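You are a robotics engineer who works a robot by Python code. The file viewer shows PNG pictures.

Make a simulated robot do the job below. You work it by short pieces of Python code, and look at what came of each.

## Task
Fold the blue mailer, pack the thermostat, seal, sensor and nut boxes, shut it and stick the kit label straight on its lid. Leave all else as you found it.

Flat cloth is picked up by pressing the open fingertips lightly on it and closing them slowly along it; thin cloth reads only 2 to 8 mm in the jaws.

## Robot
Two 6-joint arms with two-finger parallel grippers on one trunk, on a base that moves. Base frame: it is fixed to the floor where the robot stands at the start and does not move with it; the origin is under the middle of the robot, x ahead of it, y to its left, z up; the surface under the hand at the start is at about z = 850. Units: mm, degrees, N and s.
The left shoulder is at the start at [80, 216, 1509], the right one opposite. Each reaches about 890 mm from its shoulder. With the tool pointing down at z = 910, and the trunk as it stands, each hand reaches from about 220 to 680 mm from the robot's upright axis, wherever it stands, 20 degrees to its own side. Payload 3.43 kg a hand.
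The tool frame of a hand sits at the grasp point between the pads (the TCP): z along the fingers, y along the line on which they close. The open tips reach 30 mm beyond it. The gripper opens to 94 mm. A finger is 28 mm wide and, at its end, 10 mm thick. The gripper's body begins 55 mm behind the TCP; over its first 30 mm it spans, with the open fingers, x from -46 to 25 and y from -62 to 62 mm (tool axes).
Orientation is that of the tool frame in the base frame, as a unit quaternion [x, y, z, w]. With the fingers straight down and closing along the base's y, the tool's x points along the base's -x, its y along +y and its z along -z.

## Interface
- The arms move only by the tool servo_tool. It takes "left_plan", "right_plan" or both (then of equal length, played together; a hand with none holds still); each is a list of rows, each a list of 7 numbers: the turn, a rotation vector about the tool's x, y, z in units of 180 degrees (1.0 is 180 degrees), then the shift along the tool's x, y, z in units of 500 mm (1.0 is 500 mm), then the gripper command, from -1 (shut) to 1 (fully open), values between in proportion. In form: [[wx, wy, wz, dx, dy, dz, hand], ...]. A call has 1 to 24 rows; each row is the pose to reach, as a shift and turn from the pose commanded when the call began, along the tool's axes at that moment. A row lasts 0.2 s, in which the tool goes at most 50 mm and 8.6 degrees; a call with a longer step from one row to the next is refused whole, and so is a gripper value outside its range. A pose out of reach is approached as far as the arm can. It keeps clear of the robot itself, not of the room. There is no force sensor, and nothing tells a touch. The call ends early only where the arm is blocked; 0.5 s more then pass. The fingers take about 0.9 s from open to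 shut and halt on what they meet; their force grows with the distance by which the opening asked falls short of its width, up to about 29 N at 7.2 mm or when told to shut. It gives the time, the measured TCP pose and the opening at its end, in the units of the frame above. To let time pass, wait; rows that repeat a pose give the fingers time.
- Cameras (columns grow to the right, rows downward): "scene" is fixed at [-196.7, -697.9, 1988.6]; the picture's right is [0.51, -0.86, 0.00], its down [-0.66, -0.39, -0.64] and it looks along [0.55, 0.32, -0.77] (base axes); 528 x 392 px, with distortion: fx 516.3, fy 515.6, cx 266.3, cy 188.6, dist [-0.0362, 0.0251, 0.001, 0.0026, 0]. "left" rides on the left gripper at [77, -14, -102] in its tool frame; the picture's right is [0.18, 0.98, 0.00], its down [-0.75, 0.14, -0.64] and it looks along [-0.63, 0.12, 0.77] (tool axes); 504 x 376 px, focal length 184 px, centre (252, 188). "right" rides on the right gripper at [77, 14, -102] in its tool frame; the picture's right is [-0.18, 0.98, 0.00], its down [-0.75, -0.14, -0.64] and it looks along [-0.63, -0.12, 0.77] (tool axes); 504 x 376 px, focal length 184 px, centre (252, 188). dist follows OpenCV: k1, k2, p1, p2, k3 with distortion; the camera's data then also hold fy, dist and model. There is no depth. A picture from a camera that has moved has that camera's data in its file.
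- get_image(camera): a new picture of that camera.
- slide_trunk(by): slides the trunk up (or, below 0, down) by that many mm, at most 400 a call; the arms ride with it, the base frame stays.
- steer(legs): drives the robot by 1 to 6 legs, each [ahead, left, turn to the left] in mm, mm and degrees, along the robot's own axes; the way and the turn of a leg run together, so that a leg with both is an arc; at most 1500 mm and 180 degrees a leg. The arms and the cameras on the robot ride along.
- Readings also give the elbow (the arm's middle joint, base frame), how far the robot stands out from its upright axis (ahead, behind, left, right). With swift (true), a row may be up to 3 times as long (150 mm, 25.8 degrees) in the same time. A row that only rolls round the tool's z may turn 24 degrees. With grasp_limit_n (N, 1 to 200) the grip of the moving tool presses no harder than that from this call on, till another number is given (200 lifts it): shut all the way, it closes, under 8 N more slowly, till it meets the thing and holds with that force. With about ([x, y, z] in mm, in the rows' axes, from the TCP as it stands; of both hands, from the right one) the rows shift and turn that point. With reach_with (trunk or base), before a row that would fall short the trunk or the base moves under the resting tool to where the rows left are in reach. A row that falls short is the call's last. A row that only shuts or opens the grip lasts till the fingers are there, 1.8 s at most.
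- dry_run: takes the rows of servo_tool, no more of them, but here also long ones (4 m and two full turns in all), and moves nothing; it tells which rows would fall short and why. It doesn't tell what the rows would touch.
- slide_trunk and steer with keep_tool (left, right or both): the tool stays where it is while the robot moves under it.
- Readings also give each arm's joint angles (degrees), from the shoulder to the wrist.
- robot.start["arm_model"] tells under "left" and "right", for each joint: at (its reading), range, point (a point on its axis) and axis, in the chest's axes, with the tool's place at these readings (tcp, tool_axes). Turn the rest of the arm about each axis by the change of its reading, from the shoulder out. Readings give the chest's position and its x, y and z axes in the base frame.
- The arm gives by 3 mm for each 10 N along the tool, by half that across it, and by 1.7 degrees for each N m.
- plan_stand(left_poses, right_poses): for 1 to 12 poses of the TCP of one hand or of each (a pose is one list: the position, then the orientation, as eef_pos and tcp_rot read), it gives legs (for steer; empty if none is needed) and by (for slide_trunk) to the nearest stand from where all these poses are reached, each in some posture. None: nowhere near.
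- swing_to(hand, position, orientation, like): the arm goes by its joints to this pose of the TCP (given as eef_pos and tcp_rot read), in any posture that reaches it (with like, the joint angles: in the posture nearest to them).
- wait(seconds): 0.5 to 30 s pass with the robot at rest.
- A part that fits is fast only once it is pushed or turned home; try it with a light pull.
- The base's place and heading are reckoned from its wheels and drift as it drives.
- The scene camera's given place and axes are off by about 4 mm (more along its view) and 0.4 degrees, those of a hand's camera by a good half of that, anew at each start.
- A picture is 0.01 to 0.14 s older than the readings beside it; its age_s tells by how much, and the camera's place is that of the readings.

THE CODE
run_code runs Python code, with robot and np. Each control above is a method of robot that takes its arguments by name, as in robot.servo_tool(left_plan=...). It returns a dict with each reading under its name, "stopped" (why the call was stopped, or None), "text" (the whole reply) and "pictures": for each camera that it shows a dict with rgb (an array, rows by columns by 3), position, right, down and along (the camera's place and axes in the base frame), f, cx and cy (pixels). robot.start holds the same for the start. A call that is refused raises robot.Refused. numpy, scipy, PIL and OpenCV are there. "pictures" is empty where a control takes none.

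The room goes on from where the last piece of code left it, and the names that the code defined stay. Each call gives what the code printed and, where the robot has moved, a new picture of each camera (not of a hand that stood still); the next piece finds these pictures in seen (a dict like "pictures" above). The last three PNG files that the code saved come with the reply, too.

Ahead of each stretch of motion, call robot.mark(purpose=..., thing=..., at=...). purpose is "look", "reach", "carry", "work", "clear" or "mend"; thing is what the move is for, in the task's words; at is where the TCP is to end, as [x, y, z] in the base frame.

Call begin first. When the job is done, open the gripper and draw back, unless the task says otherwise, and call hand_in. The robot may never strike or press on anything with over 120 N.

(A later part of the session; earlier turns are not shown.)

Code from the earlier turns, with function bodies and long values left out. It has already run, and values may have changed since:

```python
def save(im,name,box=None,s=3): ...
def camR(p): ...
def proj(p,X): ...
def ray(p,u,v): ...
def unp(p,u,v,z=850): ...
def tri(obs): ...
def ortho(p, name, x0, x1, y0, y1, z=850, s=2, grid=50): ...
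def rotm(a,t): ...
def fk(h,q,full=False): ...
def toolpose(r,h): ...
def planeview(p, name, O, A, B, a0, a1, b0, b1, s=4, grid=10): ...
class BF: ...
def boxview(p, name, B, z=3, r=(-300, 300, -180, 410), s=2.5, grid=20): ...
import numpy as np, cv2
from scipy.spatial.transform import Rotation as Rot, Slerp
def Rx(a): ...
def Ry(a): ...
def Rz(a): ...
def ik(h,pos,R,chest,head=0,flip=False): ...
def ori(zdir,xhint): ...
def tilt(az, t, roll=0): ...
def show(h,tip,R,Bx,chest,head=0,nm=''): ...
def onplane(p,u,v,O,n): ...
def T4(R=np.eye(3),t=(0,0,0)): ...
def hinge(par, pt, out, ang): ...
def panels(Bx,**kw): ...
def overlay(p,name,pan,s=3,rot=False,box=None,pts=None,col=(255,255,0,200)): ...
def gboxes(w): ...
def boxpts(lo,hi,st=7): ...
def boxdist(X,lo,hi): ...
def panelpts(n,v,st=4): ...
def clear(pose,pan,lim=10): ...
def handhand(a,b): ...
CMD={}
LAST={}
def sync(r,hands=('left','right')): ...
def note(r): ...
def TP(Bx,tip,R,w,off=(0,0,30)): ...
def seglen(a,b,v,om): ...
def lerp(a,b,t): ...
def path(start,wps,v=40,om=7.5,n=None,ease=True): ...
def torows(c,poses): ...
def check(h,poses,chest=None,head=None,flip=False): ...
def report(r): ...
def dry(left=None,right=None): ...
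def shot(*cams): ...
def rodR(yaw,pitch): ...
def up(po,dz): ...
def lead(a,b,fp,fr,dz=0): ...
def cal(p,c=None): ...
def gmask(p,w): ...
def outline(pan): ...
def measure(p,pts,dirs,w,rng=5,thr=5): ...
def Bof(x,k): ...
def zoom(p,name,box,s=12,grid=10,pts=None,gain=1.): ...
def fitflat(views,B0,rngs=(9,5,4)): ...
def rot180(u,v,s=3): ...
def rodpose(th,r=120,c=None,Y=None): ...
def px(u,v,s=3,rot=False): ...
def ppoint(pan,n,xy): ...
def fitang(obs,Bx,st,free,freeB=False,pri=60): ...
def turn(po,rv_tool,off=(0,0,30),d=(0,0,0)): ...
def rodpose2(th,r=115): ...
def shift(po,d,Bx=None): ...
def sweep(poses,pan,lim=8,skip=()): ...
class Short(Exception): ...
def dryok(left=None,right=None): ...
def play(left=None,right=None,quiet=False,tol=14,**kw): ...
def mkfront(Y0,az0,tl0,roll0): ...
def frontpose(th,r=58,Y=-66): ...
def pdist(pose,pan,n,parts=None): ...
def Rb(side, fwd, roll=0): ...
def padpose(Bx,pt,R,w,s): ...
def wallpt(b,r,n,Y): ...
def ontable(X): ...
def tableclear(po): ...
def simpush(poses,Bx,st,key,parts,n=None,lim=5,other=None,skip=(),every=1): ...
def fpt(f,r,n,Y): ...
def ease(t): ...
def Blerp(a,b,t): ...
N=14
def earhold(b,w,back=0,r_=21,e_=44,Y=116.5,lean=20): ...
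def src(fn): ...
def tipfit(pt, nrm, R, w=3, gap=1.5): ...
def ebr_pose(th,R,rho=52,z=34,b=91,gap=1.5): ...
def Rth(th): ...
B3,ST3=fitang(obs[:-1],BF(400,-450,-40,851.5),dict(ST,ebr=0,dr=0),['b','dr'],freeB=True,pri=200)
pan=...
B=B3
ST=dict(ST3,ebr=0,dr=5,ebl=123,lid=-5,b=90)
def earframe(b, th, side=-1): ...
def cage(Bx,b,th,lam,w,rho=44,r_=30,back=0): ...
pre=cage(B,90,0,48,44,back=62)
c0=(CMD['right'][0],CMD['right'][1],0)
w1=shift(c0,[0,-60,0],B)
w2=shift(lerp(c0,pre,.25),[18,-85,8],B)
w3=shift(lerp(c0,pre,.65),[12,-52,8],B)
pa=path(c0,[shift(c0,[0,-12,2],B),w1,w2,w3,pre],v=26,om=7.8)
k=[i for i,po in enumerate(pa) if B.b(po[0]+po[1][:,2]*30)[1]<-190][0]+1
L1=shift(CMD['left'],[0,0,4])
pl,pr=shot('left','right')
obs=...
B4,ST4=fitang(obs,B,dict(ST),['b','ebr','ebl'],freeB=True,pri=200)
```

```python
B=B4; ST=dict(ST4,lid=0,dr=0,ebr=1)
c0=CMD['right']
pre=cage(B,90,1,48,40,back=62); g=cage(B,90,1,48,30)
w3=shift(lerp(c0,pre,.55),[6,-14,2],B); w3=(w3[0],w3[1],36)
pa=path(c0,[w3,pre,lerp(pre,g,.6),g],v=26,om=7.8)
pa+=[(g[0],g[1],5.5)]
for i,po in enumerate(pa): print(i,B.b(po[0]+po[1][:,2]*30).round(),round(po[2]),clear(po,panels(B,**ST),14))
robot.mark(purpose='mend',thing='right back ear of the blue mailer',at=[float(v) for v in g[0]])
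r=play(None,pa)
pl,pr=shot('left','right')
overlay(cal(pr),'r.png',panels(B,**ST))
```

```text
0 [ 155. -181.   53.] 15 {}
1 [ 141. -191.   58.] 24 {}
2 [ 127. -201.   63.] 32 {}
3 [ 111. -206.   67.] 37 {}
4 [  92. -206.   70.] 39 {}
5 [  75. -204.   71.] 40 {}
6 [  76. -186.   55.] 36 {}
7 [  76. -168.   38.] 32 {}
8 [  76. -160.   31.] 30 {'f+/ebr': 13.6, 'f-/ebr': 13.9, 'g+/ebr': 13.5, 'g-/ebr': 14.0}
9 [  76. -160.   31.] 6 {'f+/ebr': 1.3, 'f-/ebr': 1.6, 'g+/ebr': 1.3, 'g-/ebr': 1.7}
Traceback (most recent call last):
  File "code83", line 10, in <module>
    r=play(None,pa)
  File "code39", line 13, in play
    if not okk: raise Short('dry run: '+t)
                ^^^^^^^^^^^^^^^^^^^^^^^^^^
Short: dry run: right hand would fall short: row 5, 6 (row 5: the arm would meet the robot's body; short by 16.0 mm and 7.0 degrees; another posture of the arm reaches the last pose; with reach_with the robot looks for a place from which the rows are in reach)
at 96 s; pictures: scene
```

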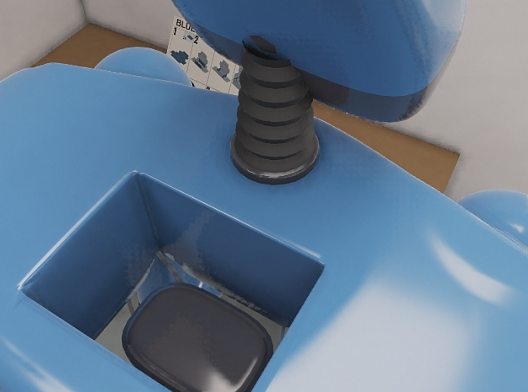

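```python
for lam,back in ((42,50),(40,50),(38,50)):
    pre=cage(B,90,1,lam,40,rho=46,back=back); g=cage(B,90,1,lam,30,rho=46)
    w3=shift(lerp(c0,pre,.55),[6,-8,4],B); w3=(w3[0],w3[1],36)
    pa=path(c0,[w3,pre,lerp(pre,g,.6),g],v=26,om=7.8)
    pa+=[(g[0],g[1],5.5)]
    print(lam,sweep(pa[:-2],panels(B,**ST),20),clear(g,panels(B,**ST),20),dryok(None,pa)); print(check('right',[pre]))
```

```text
42 {'body/dr': (9.7, 1), 'body2/dr': (15.1, 1), 'f+/ebr': (6.6, 3), 'f-/ebr': (15.1, 6), 'g+/ebr': (14.7, 6), 'g-/ebr': (15.2, 6)} {'f+/ebr': 13.6, 'f-/ebr': 13.9, 'g+/ebr': 13.5, 'g-/ebr': 14.0, 'body/dr': 18.2} (True, 'every row is in reach')
right 1 rows; d max 411 min margin 28.0 q min [ 11. -33. 119.  40. -72. -74.] max [ 11. -33. 119.  40. -72. -74.] step 0
[[ 10.8720351  -32.52312648 119.01631754  40.22262807 -71.81774889 -74.42184957]]
40 {'body/dr': (9.1, 1), 'body2/dr': (13.6, 1), 'f+/ebr': (6.7, 3), 'f-/ebr': (15.1, 6), 'g+/ebr': (14.7, 6), 'g-/ebr': (15.2, 6)} {'f+/ebr': 13.5, 'f-/ebr': 13.9, 'g+/ebr': 13.5, 'g-/ebr': 14.0, 'body/dr': 14.9} (True, 'every row is in reach')
right 1 rows; d max 406 min margin 27.0 q min [  8. -32. 120.  37. -72. -71.] max [  8. -32. 120.  37. -72. -71.] step 0
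[[  8.32436583 -32.18818629 120.03787758  37.40990114 -71.87701929 -70.81406967]]
38 {'body/dr': (8.5, 1), 'body2/dr': (12.2, 1), 'f+/ebr': (6.8, 3), 'f-/ebr': (15.1, 6), 'g+/ebr': (14.7, 6), 'g-/ebr': (15.2, 6)} {'f+/ebr': 13.6, 'f-/ebr': 13.9, 'g+/ebr': 13.5, 'g-/ebr': 14.0, 'body/dr': 11.7, 'body2/dr': 18.7} (True, 'every row is in reach')
right 1 rows; d max 401 min margin 26.0 q min [  6. -32. 121.  35. -72. -67.] max [  6. -32. 121.  35. -72. -67.] step 0
[[  5.81193551 -31.75248668 120.95428251  34.59443001 -72.21041907 -67.23677138]]
at 96 s; pictures: scene
```

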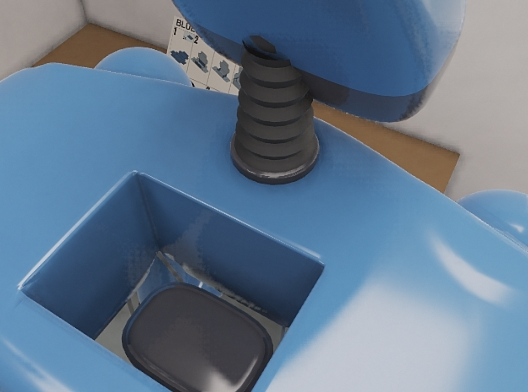

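```python
lam=42
pre=cage(B,90,1,lam,40,rho=46,back=52); g=cage(B,90,1,lam,30,rho=46)
w2=shift(lerp(c0,pre,.25),[6,-12,2],B); w3=shift(lerp(c0,pre,.6),[4,-11,5],B); w3=(w3[0],w3[1],36)
pa=path(c0,[w2,w3,pre,lerp(pre,g,.6),g],v=26,om=7.8)
pa+=[(g[0],g[1],5.5)]
print(sweep(pa[:-2],panels(B,**ST),20))
r=play(None,pa)
pl,pr=shot('left','right')
overlay(cal(pr),'r.png',panels(B,**ST))
```

```text
{'body/dr': (15.4, 1), 'f+/ebr': (10.7, 3), 'f-/ebr': (15.0, 6), 'g+/ebr': (14.7, 6), 'g-/ebr': (15.2, 6)}
left tcp [ 479.8 -398.   899.8] err [1.1 0.3 0.1] rot err [-0.   0.2 -0.1] w 6.6 q [-17. -14. 104. -10. -66.  23.]
right tcp [ 376.3 -644.2  905.1] err [ 0.6 -0.9  0.1] rot err [-0.   0.2 -0.1] w 6.4 q [  0. -28. 110.  39. -62. -68.]
t 98.7 chest [50.0, -540.8, 1476.0] stopped None
at 99 s; pictures: scene, right, r.png
```

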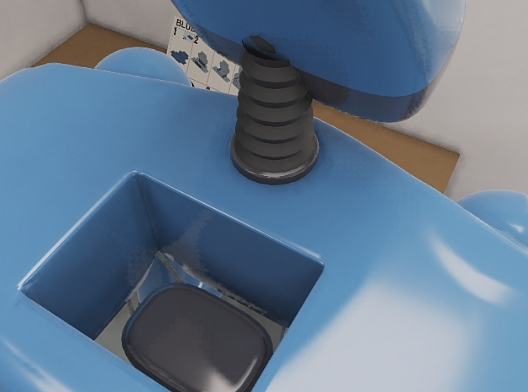

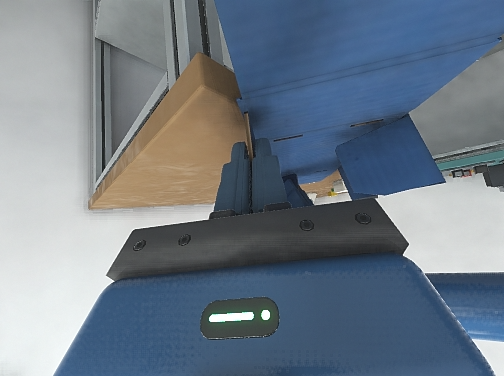

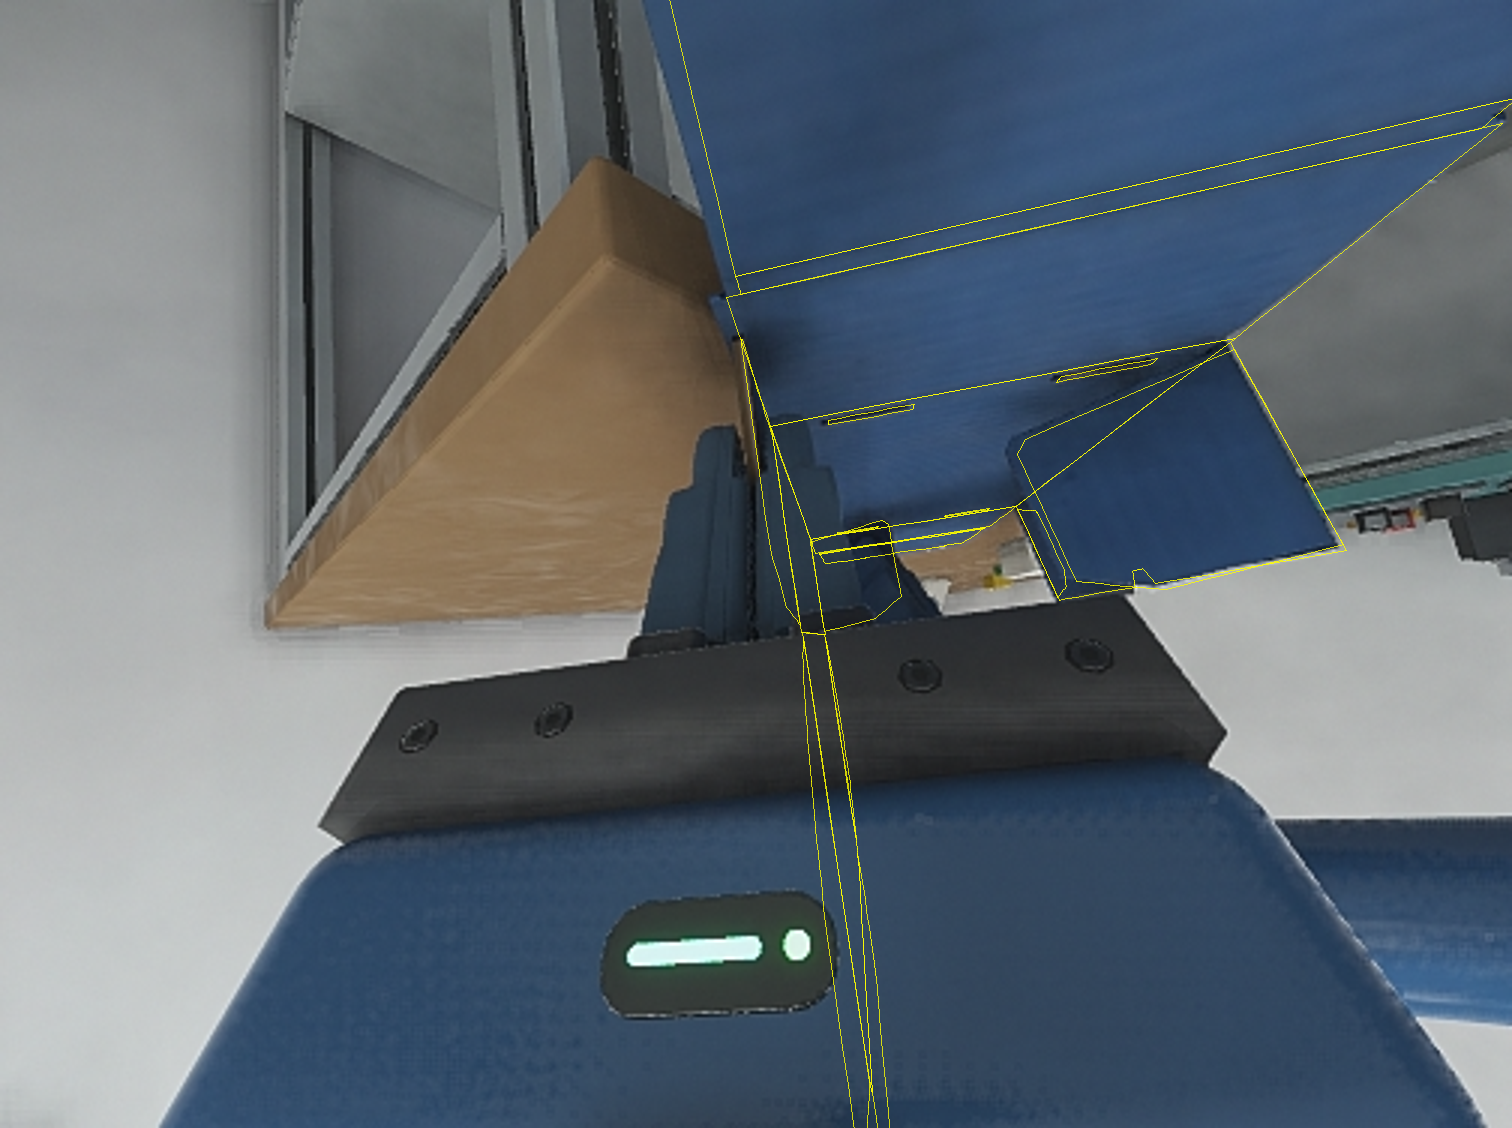

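```python
def T4(po): T=np.eye(4); T[:3,:3]=po[1]; T[:3,3]=po[0]; return T
def P4(T,w): return (T[:3,3].copy(),T[:3,:3].copy(),w)
Lrel=np.linalg.inv(panels(B,**ST)['ebl'][1])@T4(CMD['left'])
hL=B.w([77,116,0])
def Babout(a,h=hL,loc=(77,116)):
    c_,s_=np.cos(np.radians(a)),np.sin(np.radians(a)); return BF(h[0]-(c_*loc[0]-s_*loc[1]),h[1]-(s_*loc[0]+c_*loc[1]),a,851.5)
def cage2(Bx,b,th,lam,w,dz=0):
    l0=np.radians(42); pe,pu=46+18*np.sin(l0),30+18*np.cos(l0); l=np.radians(lam)
    return up(cage(Bx,b,th,lam,w,rho=pe-18*np.sin(l),r_=pu-18*np.cos(l)),dz)
N=17; LP=[];RP=[];SS=[]
for i in range(1,N+1):
    t=i/N; ta=ease(min(1,t/0.8))*0.7+0.3*min(1,t/0.8); a=-33.2+35.7*ta
    th=1+109*(0.55*ease(t)+0.45*t**1.3); b=90.2-3.2*min(1,t/0.3)
    lam=np.interp(th,[1,15,62],[42,41,24]); Bt=Babout(a); st=dict(ST,b=b,ebr=th,ebl=128.9-38.9*ta)
    LP.append(P4(panels(Bt,**st)['ebl'][1]@Lrel,0)); RP.append(cage2(Bt,b,th,lam,5.5,dz=2*np.sin(np.pi*min(1,t/.85)))); SS.append((Bt,st))
    pan=panels(Bt,**st)
    print(i,round(a),round(th),round(lam),{k:v for k,v in clear(RP[-1],pan,16).items() if '/ebr' not in k},{k:v for k,v in clear(LP[-1],pan,12).items() if '/ebl' not in k},handhand(RP[-1],LP[-1])[0])
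def steps(ps,c):
    ps=[c]+ps; return max(np.linalg.norm(b[0]-a[0]) for a,b in zip(ps,ps[1:])).round(1),max(np.degrees(Rot.from_matrix(a[1].T@b[1]).magnitude()) for a,b in zip(ps,ps[1:])).round(1)
print(steps(LP,CMD['left']),steps(RP,CMD['right']),dryok(LP,RP),SS[-1][0].x,SS[-1][0].y)
```

```text
Traceback (most recent call last):
  File "code86", line 4, in <module>
    Lrel=np.linalg.inv(panels(B,**ST)['ebl'][1])@T4(CMD['left'])
                       ~~~~~~^^^^^^^^
TypeError: T4() takes 1 positional argument but 2 were given
at 99 s; pictures: none, as the robot has not moved
```

```python
import types,dis
new={'S','pan','p1','p2','tr','rel','R0','L0','lp','obs','pa','pb','ths','c','c0','w1','w2','w3','k','g','pre','lam','N','P4','T4','steps','src','st0','th','t','i','po','n','T','loc','r','Rm','Lm','lid','dr','back','s_','w_','L1','fn','f','Rth','cage','B2','B3','B4','pl','pr','ps','pr1'}
def gl(co):
    s={i.argval for i in dis.get_instructions(co) if i.opname=='LOAD_GLOBAL'}
    for c_ in co.co_consts:
        if isinstance(c_,types.CodeType): s|=gl(c_)
    return s
for nm,fx in list(globals().items()):
    if isinstance(fx,types.FunctionType) and fx.__globals__ is globals():
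        u=gl(fx.__code__)&new
        if u: print(nm,u)
ins=list(dis.get_instructions(panels))
for j,x in enumerate(ins):
    if x.argval=='T4': print([ (y.opname[:9],y.argval) for y in ins[j:j+16]])
```

```text
hinge {'T4'}
panels {'T4'}
[('LOAD_GLOB', 'T4'), ('LOAD_FAST', 'Bx'), ('LOAD_ATTR', 'R'), ('LOAD_FAST', 'Bx'), ('LOAD_ATTR', 'w'), ('BUILD_LIS', 0), ('LOAD_CONS', (0, 0, 1.2)), ('LIST_EXTE', 1), ('CALL', 1), ('CALL', 2), ('STORE_FAS', 'base'), ('LOAD_FAST', 'out'), ('BUILD_TUP', 1), ('LOAD_CONS', <code object add at 0x7f9bbc27b2f0, file "<string>", line 13>), ('MAKE_FUNC', None), ('SET_FUNCT', 8)]
at 99 s; pictures: none, as the robot has not moved
```

```python
def T4(R,p): T=np.eye(4); T[:3,:3]=R; T[:3,3]=p; return T
def PT(po): return T4(po[1],po[0])
def P4(T,w): return (T[:3,3].copy(),T[:3,:3].copy(),w)
chk=panels(B3,**dict(ST3,ebr=0,dr=-40,ebl=123,lid=-10)); print(max(np.abs(chk[n][0]-pan[n][0]).max() for n in pan))
Lrel=np.linalg.inv(panels(B,**ST)['ebl'][1])@PT(CMD['left'])
hL=B.w([77,116,0])
def Babout(a,h=hL,loc=(77,116)):
    c_,s_=np.cos(np.radians(a)),np.sin(np.radians(a)); return BF(h[0]-(c_*loc[0]-s_*loc[1]),h[1]-(s_*loc[0]+c_*loc[1]),a,851.5)
def cage2(Bx,b,th,lam,w,dz=0):
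    l0=np.radians(42); pe,pu=46+18*np.sin(l0),30+18*np.cos(l0); l=np.radians(lam)
    return up(cage(Bx,b,th,lam,w,rho=pe-18*np.sin(l),r_=pu-18*np.cos(l)),dz)
N=17; LP=[];RP=[];SS=[]
for i in range(1,N+1):
    t=i/N; ta=ease(min(1,t/0.8))*0.7+0.3*min(1,t/0.8); a=-33.2+35.7*ta
    th=1+109*(0.55*ease(t)+0.45*t**1.3); b=90.2-3.2*min(1,t/0.3)
    lam=np.interp(th,[1,15,62],[42,41,24]); Bt=Babout(a); st=dict(ST,b=b,ebr=th,ebl=128.9-38.9*ta)
    LP.append(P4(panels(Bt,**st)['ebl'][1]@Lrel,0)); RP.append(cage2(Bt,b,th,lam,5.5,dz=2*np.sin(np.pi*min(1,t/.85)))); SS.append((Bt,st))
    pan=panels(Bt,**st)
    print(i,round(a),round(th),round(lam),{k:v for k,v in clear(RP[-1],pan,16).items() if '/ebr' not in k},{k:v for k,v in clear(LP[-1],pan,12).items() if '/ebl' not in k},handhand(RP[-1],LP[-1])[0])
def steps(ps,c):
    ps=[c]+ps; return max(np.linalg.norm(b[0]-a[0]) for a,b in zip(ps,ps[1:])).round(1),max(np.degrees(Rot.from_matrix(a[1].T@b[1]).magnitude()) for a,b in zip(ps,ps[1:])).round(1)
print(steps(LP,CMD['left']),steps(RP,CMD['right']),dryok(LP,RP),SS[-1][0].x,SS[-1][0].y)
```

```text
Traceback (most recent call last):
  File "code88", line 5, in <module>
    chk=panels(B3,**dict(ST3,ebr=0,dr=-40,ebl=123,lid=-10)); print(max(np.abs(chk[n][0]-pan[n][0]).max() for n in pan))
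TypeError: T4() missing 1 required positional argument: 'p'
at 99 s; pictures: none, as the robot has not moved
```

```python
print([(y.opname[:8],y.argval) for y in dis.get_instructions(hinge)][:90])
def T4(R=np.eye(3),p=(0,0,0)): T=np.eye(4); T[:3,:3]=R; T[:3,3]=p; return T
chk=panels(B3,**dict(ST3,ebr=0,dr=-40,ebl=123,lid=-10)); print(max(np.abs(chk[n][0]-pan[n][0]).max() for n in pan))
```

```text
[('RESUME', 0), ('LOAD_GLO', 'np'), ('LOAD_ATT', 'array'), ('LOAD_FAS', 'out'), ('LOAD_GLO', 'float'), ('CALL', 2), ('STORE_FA', 'o'), ('LOAD_GLO', 'np'), ('LOAD_ATT', 'array'), ('LOAD_FAS', 'o'), ('LOAD_GLO', 'np'), ('LOAD_ATT', 'cross'), ('BUILD_LI', 0), ('LOAD_CON', (0, 0, 1)), ('LIST_EXT', 1), ('LOAD_FAS', 'o'), ('CALL', 2), ('BUILD_LI', 0), ('LOAD_CON', (0, 0, 1)), ('LIST_EXT', 1), ('BUILD_LI', 3), ('CALL', 1), ('LOAD_ATT', 'T'), ('STORE_FA', 'R'), ('LOAD_FAS', 'par'), ('LOAD_GLO', 'T4'), ('LOAD_FAS', ('R', 'pt')), ('CALL', 2), ('BINARY_O', 4), ('LOAD_GLO', 'T4'), ('LOAD_GLO', 'Ry'), ('LOAD_FAS', 'ang'), ('UNARY_NE', None), ('CALL', 1), ('CALL', 1), ('BINARY_O', 4), ('RETURN_V', None)]
0.0
at 99 s; pictures: none, as the robot has not moved
```

```python
Lrel=np.linalg.inv(panels(B,**ST)['ebl'][1])@PT(CMD['left'])
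hL=B.w([77,116,0])
def Babout(a,h=hL,loc=(77,116)):
    c_,s_=np.cos(np.radians(a)),np.sin(np.radians(a)); return BF(h[0]-(c_*loc[0]-s_*loc[1]),h[1]-(s_*loc[0]+c_*loc[1]),a,851.5)
def cage2(Bx,b,th,lam,w,dz=0):
    l0=np.radians(42); pe,pu=46+18*np.sin(l0),30+18*np.cos(l0); l=np.radians(lam)
    return up(cage(Bx,b,th,lam,w,rho=pe-18*np.sin(l),r_=pu-18*np.cos(l)),dz)
N=17; LP=[];RP=[];SS=[]
for i in range(1,N+1):
    t=i/N; ta=ease(min(1,t/0.8))*0.7+0.3*min(1,t/0.8); a=-33.2+35.7*ta
    th=1+109*(0.55*ease(t)+0.45*t**1.3); b=90.2-3.2*min(1,t/0.3)
    lam=np.interp(th,[1,15,62],[42,41,24]); Bt=Babout(a); st=dict(ST,b=b,ebr=th,ebl=128.9-38.9*ta)
    LP.append(P4(panels(Bt,**st)['ebl'][1]@Lrel,0)); RP.append(cage2(Bt,b,th,lam,5.5,dz=2*np.sin(np.pi*min(1,t/.85)))); SS.append((Bt,st))
    pan=panels(Bt,**st)
    print(i,round(a),round(th),round(lam),{k:v for k,v in clear(RP[-1],pan,16).items() if '/ebr' not in k},{k:v for k,v in clear(LP[-1],pan,12).items() if '/ebl' not in k},handhand(RP[-1],LP[-1])[0])
def steps(ps,c):
    ps=[c]+ps; return max(np.linalg.norm(b[0]-a[0]) for a,b in zip(ps,ps[1:])).round(1),max(np.degrees(Rot.from_matrix(a[1].T@b[1]).magnitude()) for a,b in zip(ps,ps[1:])).round(1)
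print(steps(LP,CMD['left']),steps(RP,CMD['right']),dryok(LP,RP),SS[-1][0].x,SS[-1][0].y)
```

```text
1 -32 3 42 {} {'cam/f': 5.2, 'body/lid': 0.2, 'body2/lid': 6.2} 157.4
2 -30 6 42 {} {'cam/f': 7.1, 'body/lid': 2.4, 'body2/lid': 9.1} 156.4
3 -28 11 41 {} {'cam/f': 8.9, 'body/lid': 5.7} 154.9
4 -25 17 40 {} {'cam/f': 10.8, 'body/lid': 9.8} 152.2
5 -22 24 38 {'body/dr': 15.9} {} 147.5
6 -18 31 35 {'body/dr': 15.1} {} 142.8
7 -15 39 32 {'body/dr': 15.1} {} 138.5
8 -11 47 30 {'body/dr': 15.9} {} 134.3
9 -8 55 27 {} {} 129.3
10 -5 63 24 {} {} 124.0
11 -2 72 24 {} {} 119.6
12 0 80 24 {} {} 113.6
13 2 87 24 {'g+/efr': 14.6} {} 107.8
14 2 94 24 {'g+/efr': 15.9} {} 98.1
15 2 100 24 {'g-/efr': 16.0} {} 81.9
16 2 106 24 {'g-/efr': 15.2} {} 68.9
17 2 110 24 {'g-/efr': 14.3} {} 59.0
(np.float64(0.9), np.float64(0.7)) (np.float64(11.7), np.float64(6.3)) (True, 'every row is in reach') 468.0365868502278 -513.7502226365621
at 99 s; pictures: scene
```

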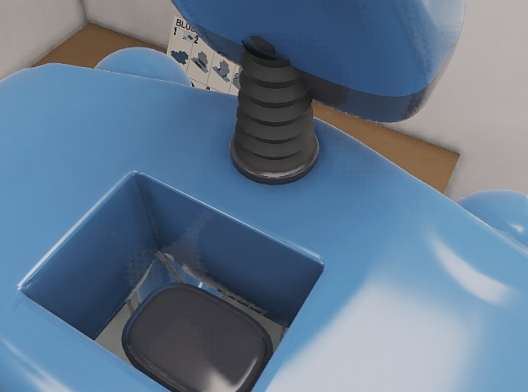

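```python
robot.mark(purpose='work',thing='right back ear of the blue mailer',at=[float(v) for v in RP[-1][0]])
r=play(LP[:8],RP[:8])
pl,pr=shot('left','right')
overlay(cal(pr),'r.png',panels(SS[7][0],**SS[7][1]))
```

```text
left tcp [ 482.7 -395.4  901.1] err [ 1.5  1.5 -1.8] rot err [-0.3  0.1  0.2] w 6.6 q [-16. -12. 104.  -8. -70.  19.]
right tcp [ 444.4 -657.7  911.6] err [ 0.6 -1.   0.7] rot err [ 0.2 -0.2 -0.3] w 6.4 q [-10. -18. 110.  13. -67. -24.]
t 100.8 chest [50.7, -540.6, 1476.0] stopped None
at 101 s; pictures: scene, right, left, r.png
```

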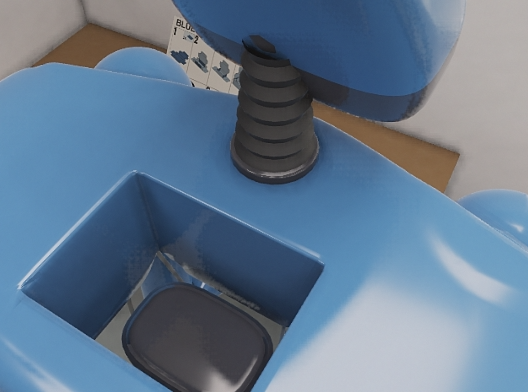

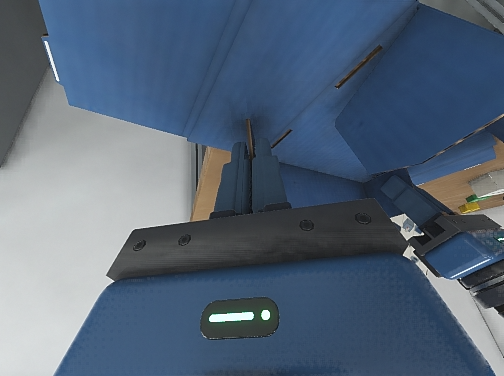

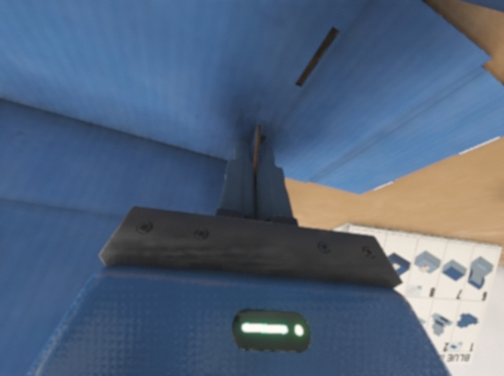

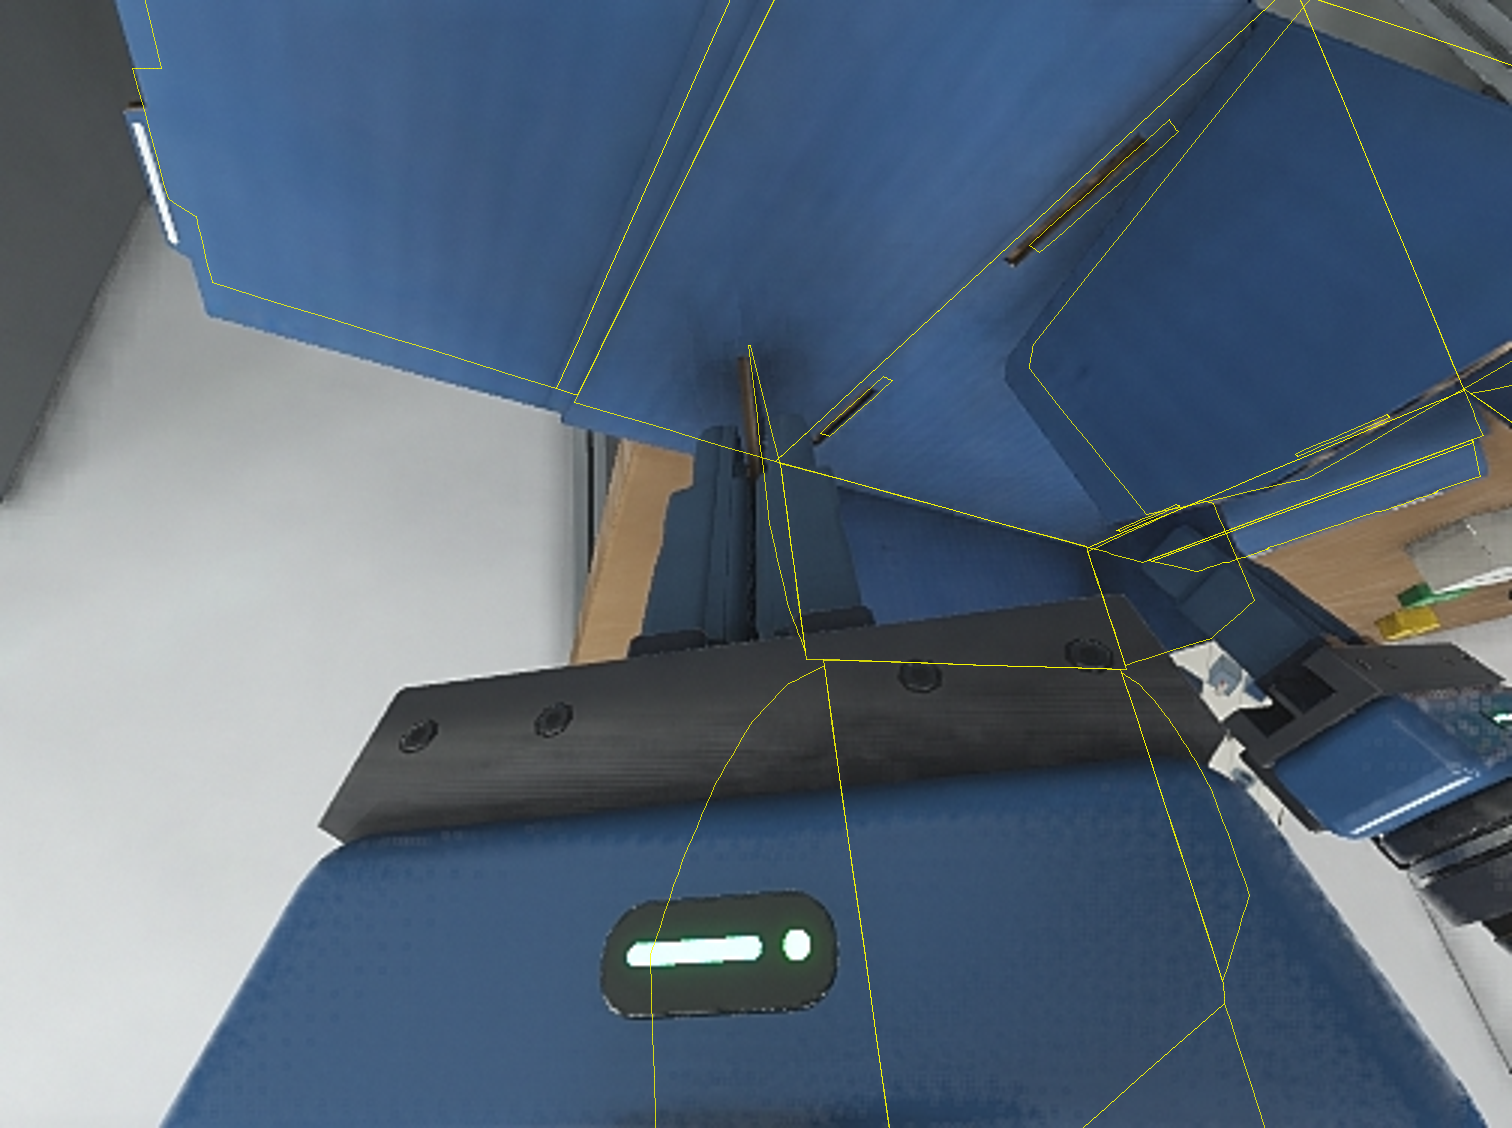

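```python
r=play(LP[8:],RP[8:])
pl,pr=shot('left','right')
B,ST=SS[-1]
overlay(cal(pr),'r.png',panels(B,**ST));overlay(cal(pl),'l.png',panels(B,**ST),s=2)
```

```text
left tcp [ 481.9 -396.1  902.4] err [ 0.6 -1.1 -0.6] rot err [-0.1 -0.2  0.3] w 6.6 q [-15. -12. 105.  -7. -70.  17.]
right tcp [ 492.3 -607.5  912. ] err [-0.6 -0.3  1.9] rot err [-0.1 -0.3 -0.2] w 6.4 q [-31.  -2.  98. -17. -82.  49.]
t 103.2 chest [49.8, -540.6, 1476.0] stopped None
at 103 s; pictures: scene, right, r.png, l.png
```

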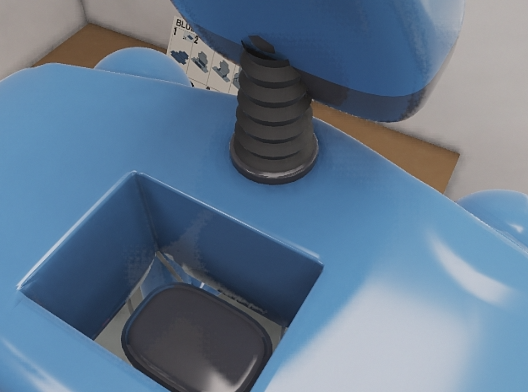

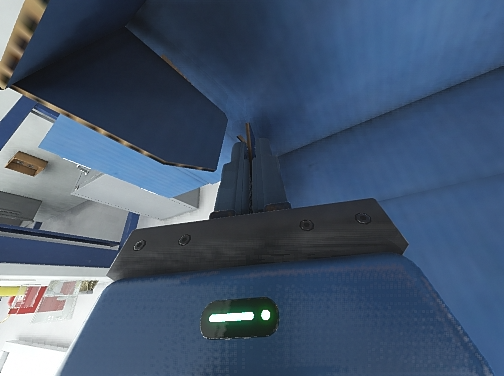

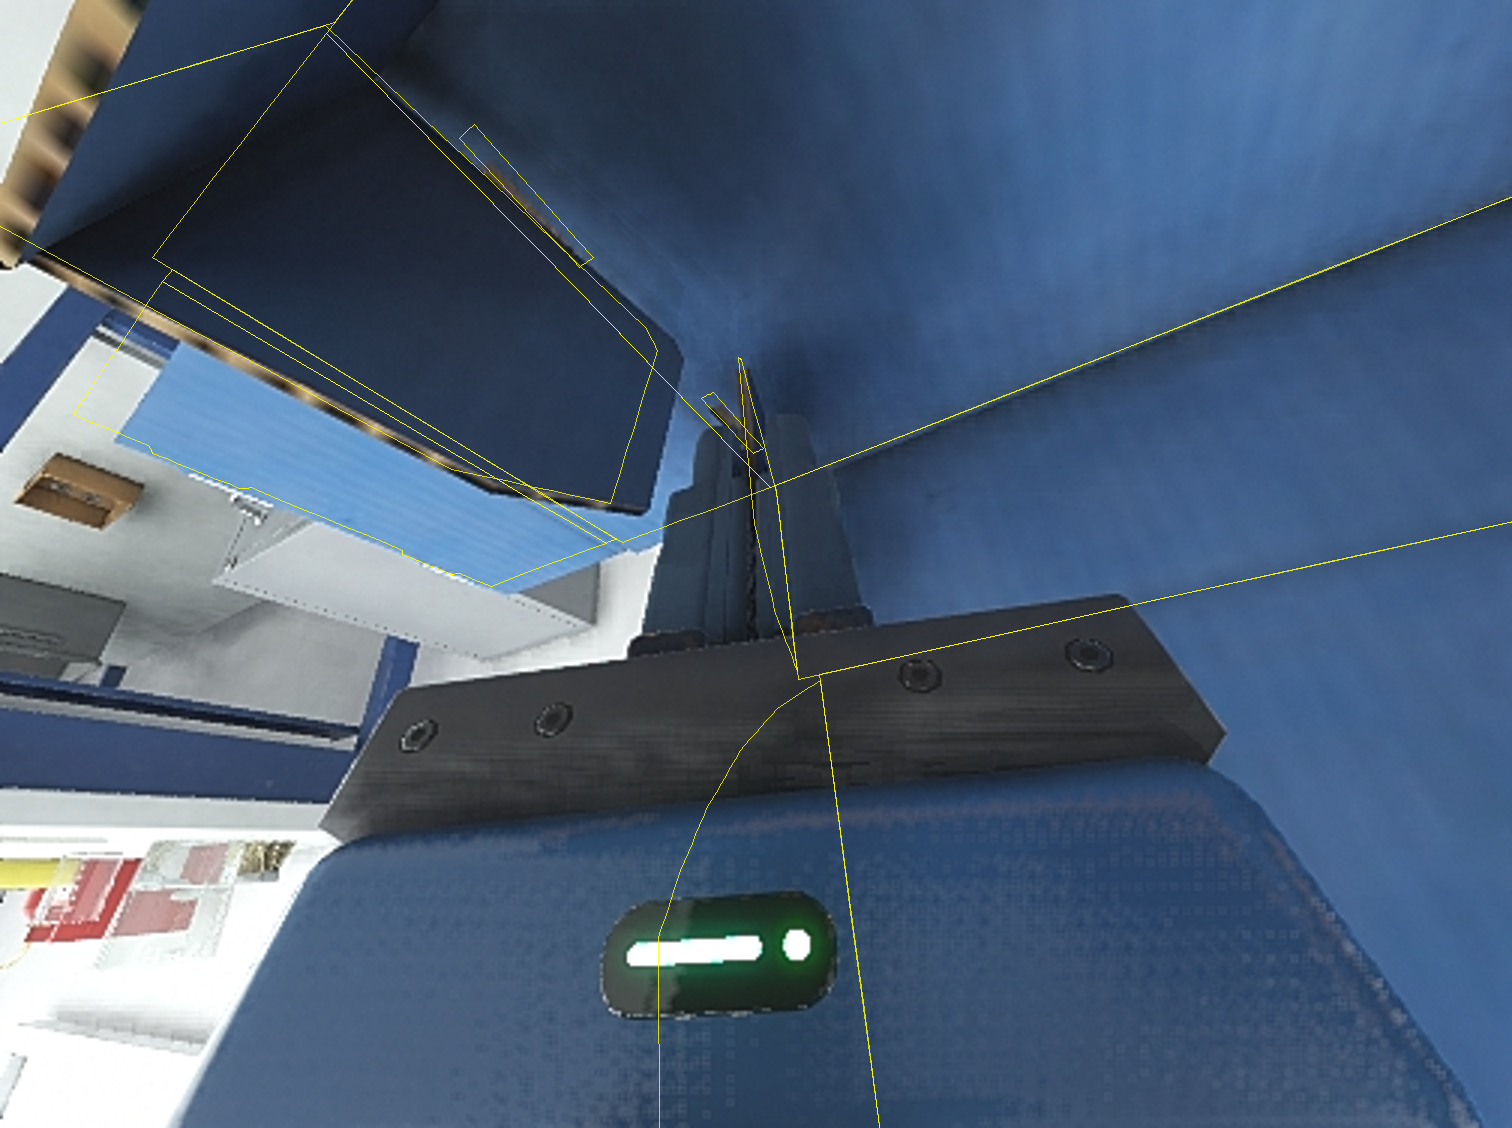

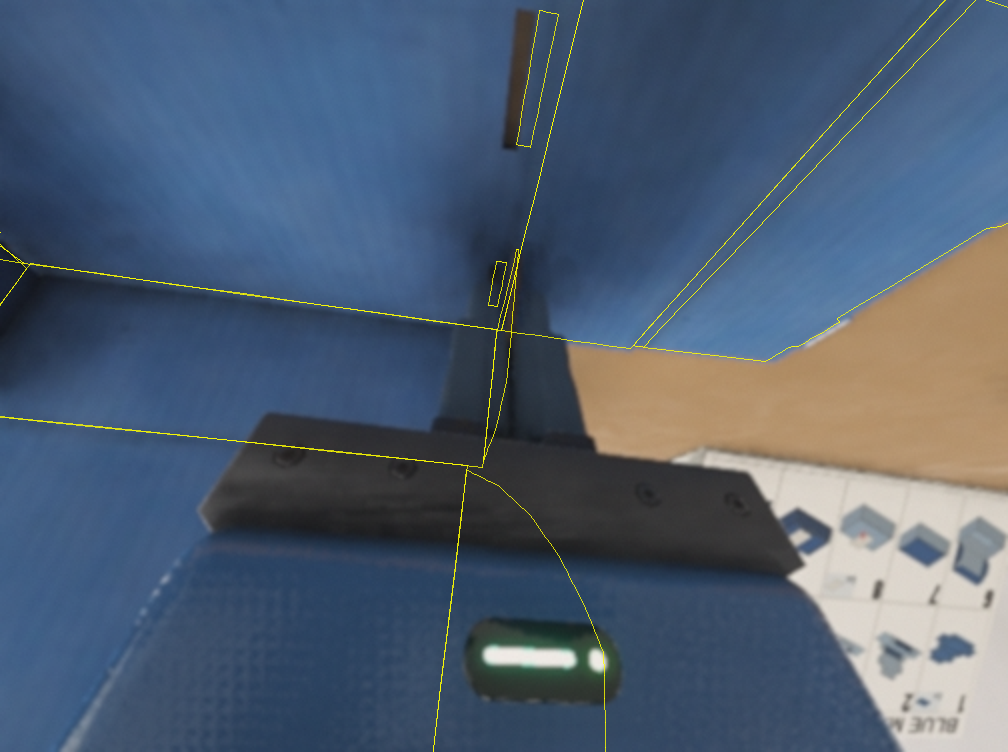

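```python
obs=[(pl,'base',(-56,111.5,1.5),px(524,10,2)),(pl,'base',(-25,111.5,1.5),px(510,149,2)),(pl,'il',(73,-70.5),px(770,361,2)),
(pr,'ir',(73,-70.5),px(115,440)),(pr,'ir',(73,70.5),px(508,595)),(pr,'efr',(71.5,-57),px(650,513)),(pr,'efr',(71.5,-7),px(684,360)),(pr,'f',(74.5,116),px(12,262)),(pr,'ebr',(71.5,7),px(741,362)),(pr,'base',(25,-111.5,1.5),px(712,398)),(pr,'base',(-56,-111.5,1.5),px(490,165))]
B5,ST5=fitang(obs,B,dict(ST,sr=0,ir=0),['f','efr','ebr','sr'],freeB=True,pri=60)
overlay(cal(pr),'r.png',panels(B5,**ST5))
c=cal(pr)
# back wall lean from its top crease in the right picture
for b in (85,87,89,91):
    pan=panels(B5,**dict(ST5,b=b)); q=np.array([proj(c,ppoint(pan,'b',(75,y,1.5)))*3+1.5 for y in np.linspace(-60,110,30)]); print(b,np.interp([1200,1500],q[:,0],q[:,1]).round())
zoom(pr,'z.png',(330,150,504,230),s=7,gain=1.5)
```

```text
{'f': 80.2, 'efr': 104.4, 'ebr': 109.5, 'sr': -0.1} [ 471.1 -514.9    3.9] res [ 6.4  2.4  3.4 -0.1  0.7 -1.2 -0.4 -0.1  0.  -0.1 -1.2 -1.4 -1.8 -1.8 -3.2  5.4  0.8  3.8  1.5  4.4 -2.3  2.3]
85 [596. 529.]
87 [593. 526.]
89 [590. 522.]
91 [586. 517.]
at 103 s; pictures: r.png, z.png
```

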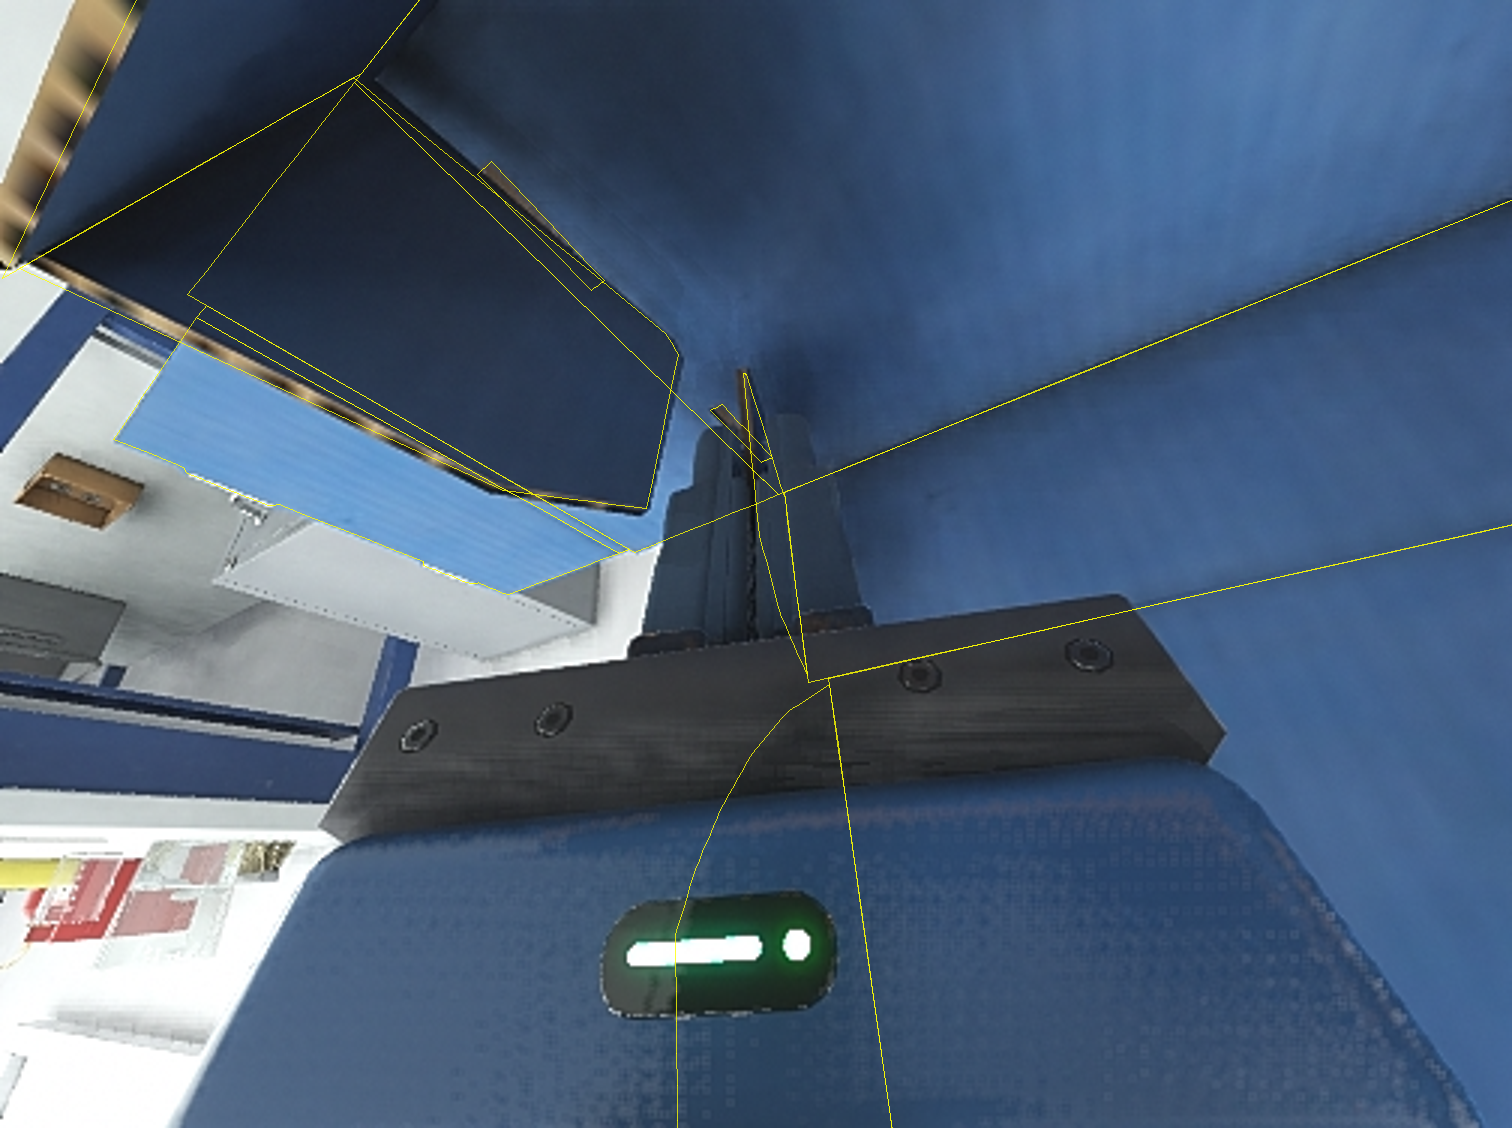

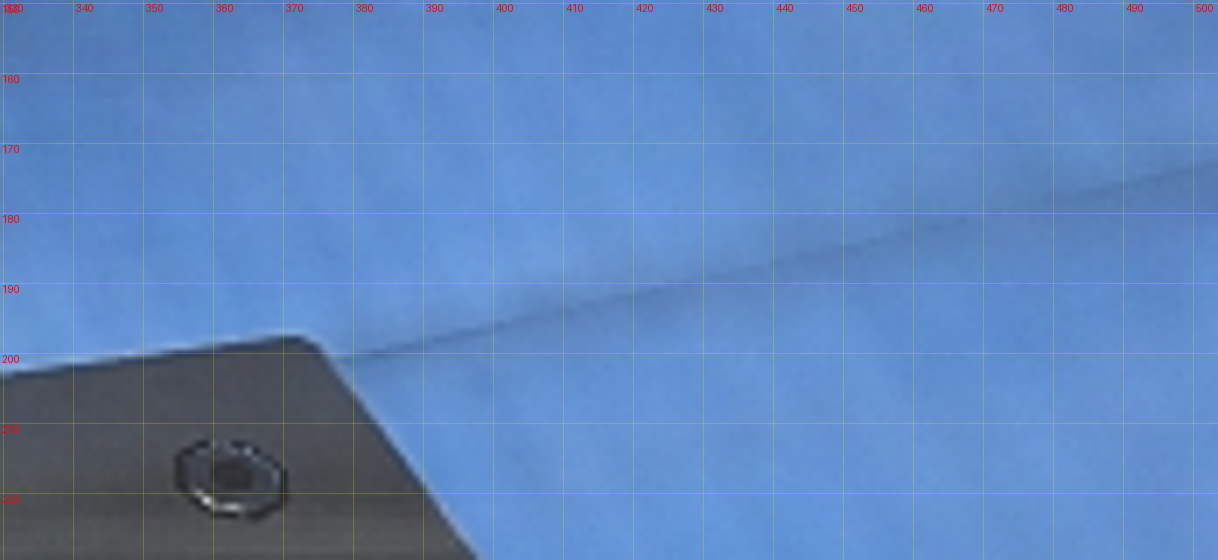

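```python
B=B5; ST=dict(ST5,b=87.5,sr=0,ebl=89)
def ycorner(th,X=52,b=87.5,z=12):
    t=np.radians(th); hx=77+(90-b)*np.pi/180*z; rho=(hx-X+3.2*np.cos(t))/np.sin(t); return -116-rho*np.cos(t)-3.2*np.sin(t)
Rw=Rb(-4,14,0); W=40
def wedge(Y,zlow,R=Rw,w=W,wa=None,X=52):
    wa=w if wa is None else wa
    off=np.array([-14,-wa/2,30.]); low=min((R@(np.array([sx*14,sy*(wa/2+10),30.])-off))[2] for sx in(-1,1) for sy in (-1,1))
    po=TP(B,[X,Y,zlow-low],R,w,off=off); return po
cR=CMD['right']; off0=np.array([-14,-3.2,30.]); print('corner now',B.b(cR[0]+cR[1]@off0).round(1),[round(ycorner(t),1) for t in (100,110,120,140,155)])
Rn=B.R.T@cR[1]
def Rmix(t): return (Rot.from_matrix(Rn)*Rot.from_rotvec(t*Rot.from_matrix(Rn.T@Rw).as_rotvec())).as_matrix()
c_=B.b(cR[0]+cR[1]@off0)
pw=[(cR[0],cR[1],W),wedge(c_[1]-.5,20,Rmix(.25),wa=14,X=c_[0]+1),wedge(-110,14,Rmix(.55),wa=28,X=49),wedge(-111,6,Rmix(.85),wa=38,X=51),wedge(-111,0.5),wedge(-104,-.5)]
ye=ycorner(155)
pw+=[wedge(y,-.5) for y in (-93,-82,ye-3,ye)]
pback=[wedge(y,-.5) for y in (ye-5,-90,-104)]+[wedge(-116,4),wedge(-123,25,X=46),wedge(-124,55,X=38),wedge(-126,84,X=30)]
print(simpush(pw,B,dict(ST,ebr=105),'ebr',['f-','g-'],lim=14,other=CMD['left']))
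print(sweep(pback,panels(B,**dict(ST,ebr=90)),14),steps(pw+pback,cR),dryok(None,pw+pback))
```

```text
corner now [  36.4 -105.6   35.7] [np.float64(-114.7), np.float64(-110.1), np.float64(-105.0), np.float64(-90.6), np.float64(-68.8)]
0 105 gap 13.1 g- [72. 57.] {'g-/efr': 9.4} (59.0, 'body2/body2') tbl 25.5
1 105 gap 11.3 g- [72. 57.] {'g-/efr': 11.0} (62.1, 'body2/body2') tbl 20.1
2 105 gap 5.6 g- [46. 69.] {'f+/base': 11.3, 'f-/base': 13.9, 'body/lid': 12.4} (66.3, 'body2/body2') tbl 14.2
3 105 gap 1.7 g- [36. 43.] {'f+/base': 3.7, 'f-/base': 6.7, 'f-/sr': 7.2} (70.3, 'body2/body2') tbl 6.4
4 105 gap 0.4 f- [28. 15.] {'f+/base': -1.5, 'f-/base': 2.0, 'f-/sr': 2.1} (70.5, 'body2/body2') tbl 1.0
5 118 gap 0.2 f- [28.  7.] {'f+/base': -2.2, 'f-/base': 1.1, 'f-/sr': 4.0} (63.5, 'body2/body2') tbl 0.0
6 134 gap 0.1 f- [36. 11.] {'f+/base': -2.3, 'f-/base': 1.1, 'f+/ebr': 13.1} (52.5, 'body2/body2') tbl 0.0
7 144 gap 0.0 f- [44. 11.] {'f+/base': -2.4, 'f-/base': 1.0} (41.6, 'body2/body2') tbl 0.0
8 152 gap 0.3 f- [52.  7.] {'f+/base': -2.2, 'f-/base': 1.1} (31.4, 'body2/body2') tbl 0.0
9 153 gap 0.4 f- [52.  7.] {'f+/base': -2.3, 'f-/base': 1.1} (28.4, 'body2/body2') tbl 0.0
153.0
{'f+/base': (-2.4, 1), 'f-/base': (1.0, 0), 'g-/ebr': (-5.5, 3), 'f-/ebr': (-2.8, 3), 'f-/sr': (4.0, 2)} (np.float64(31.1), np.float64(6.5)) (True, 'every row is in reach')
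at 103 s; pictures: scene
```

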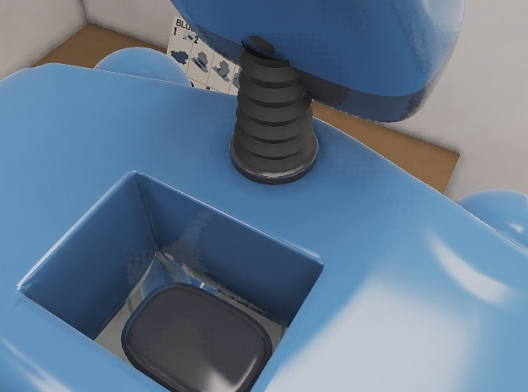

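```python
robot.mark(purpose='work',thing='right back ear of the blue mailer',at=[float(v) for v in pw[-1][0]])
r=play(None,pw)
pmid=shot('right')
robot.mark(purpose='clear',thing='right back ear of the blue mailer',at=[float(v) for v in pback[-1][0]])
r=play(None,pback)
pl,pr=shot('left','right')
overlay(cal(pmid),'m.png',panels(B,**dict(ST,ebr=154)),s=2)
overlay(cal(pr),'r.png',panels(B,**dict(ST,ebr=85)))
```

```text
left tcp [ 480.5 -394.1  902.2] err [-0.8  0.9 -0.8] rot err [-0.3  0.2  0.9] w 6.7 q [-15. -12. 105.  -6. -70.  17.]
right tcp [ 506.6 -561.5  886. ] err [ 0.8 -2.   0.5] rot err [-0.4 -0.   0. ] w 39.6 q [-32.   5.  86. -10. -81.  30.]
t 106.1 chest [50.7, -542.3, 1474.4] stopped None
left tcp [ 481.4 -395.5  903.7] err [ 0.1 -0.5  0.7] rot err [-0.3  0.2  0.1] w 6.6 q [-15. -12. 105.  -6. -70.  16.]
right tcp [ 489. -618.  971.] err [ 1.3 -0.   1. ] rot err [ 0.  -0.1  0.1] w 40.4 q [-26.  -2. 109.  -9. -96.  21.]
t 108.1 chest [51.1, -542.3, 1474.4] stopped None
at 108 s; pictures: scene, right, m.png, r.png
```

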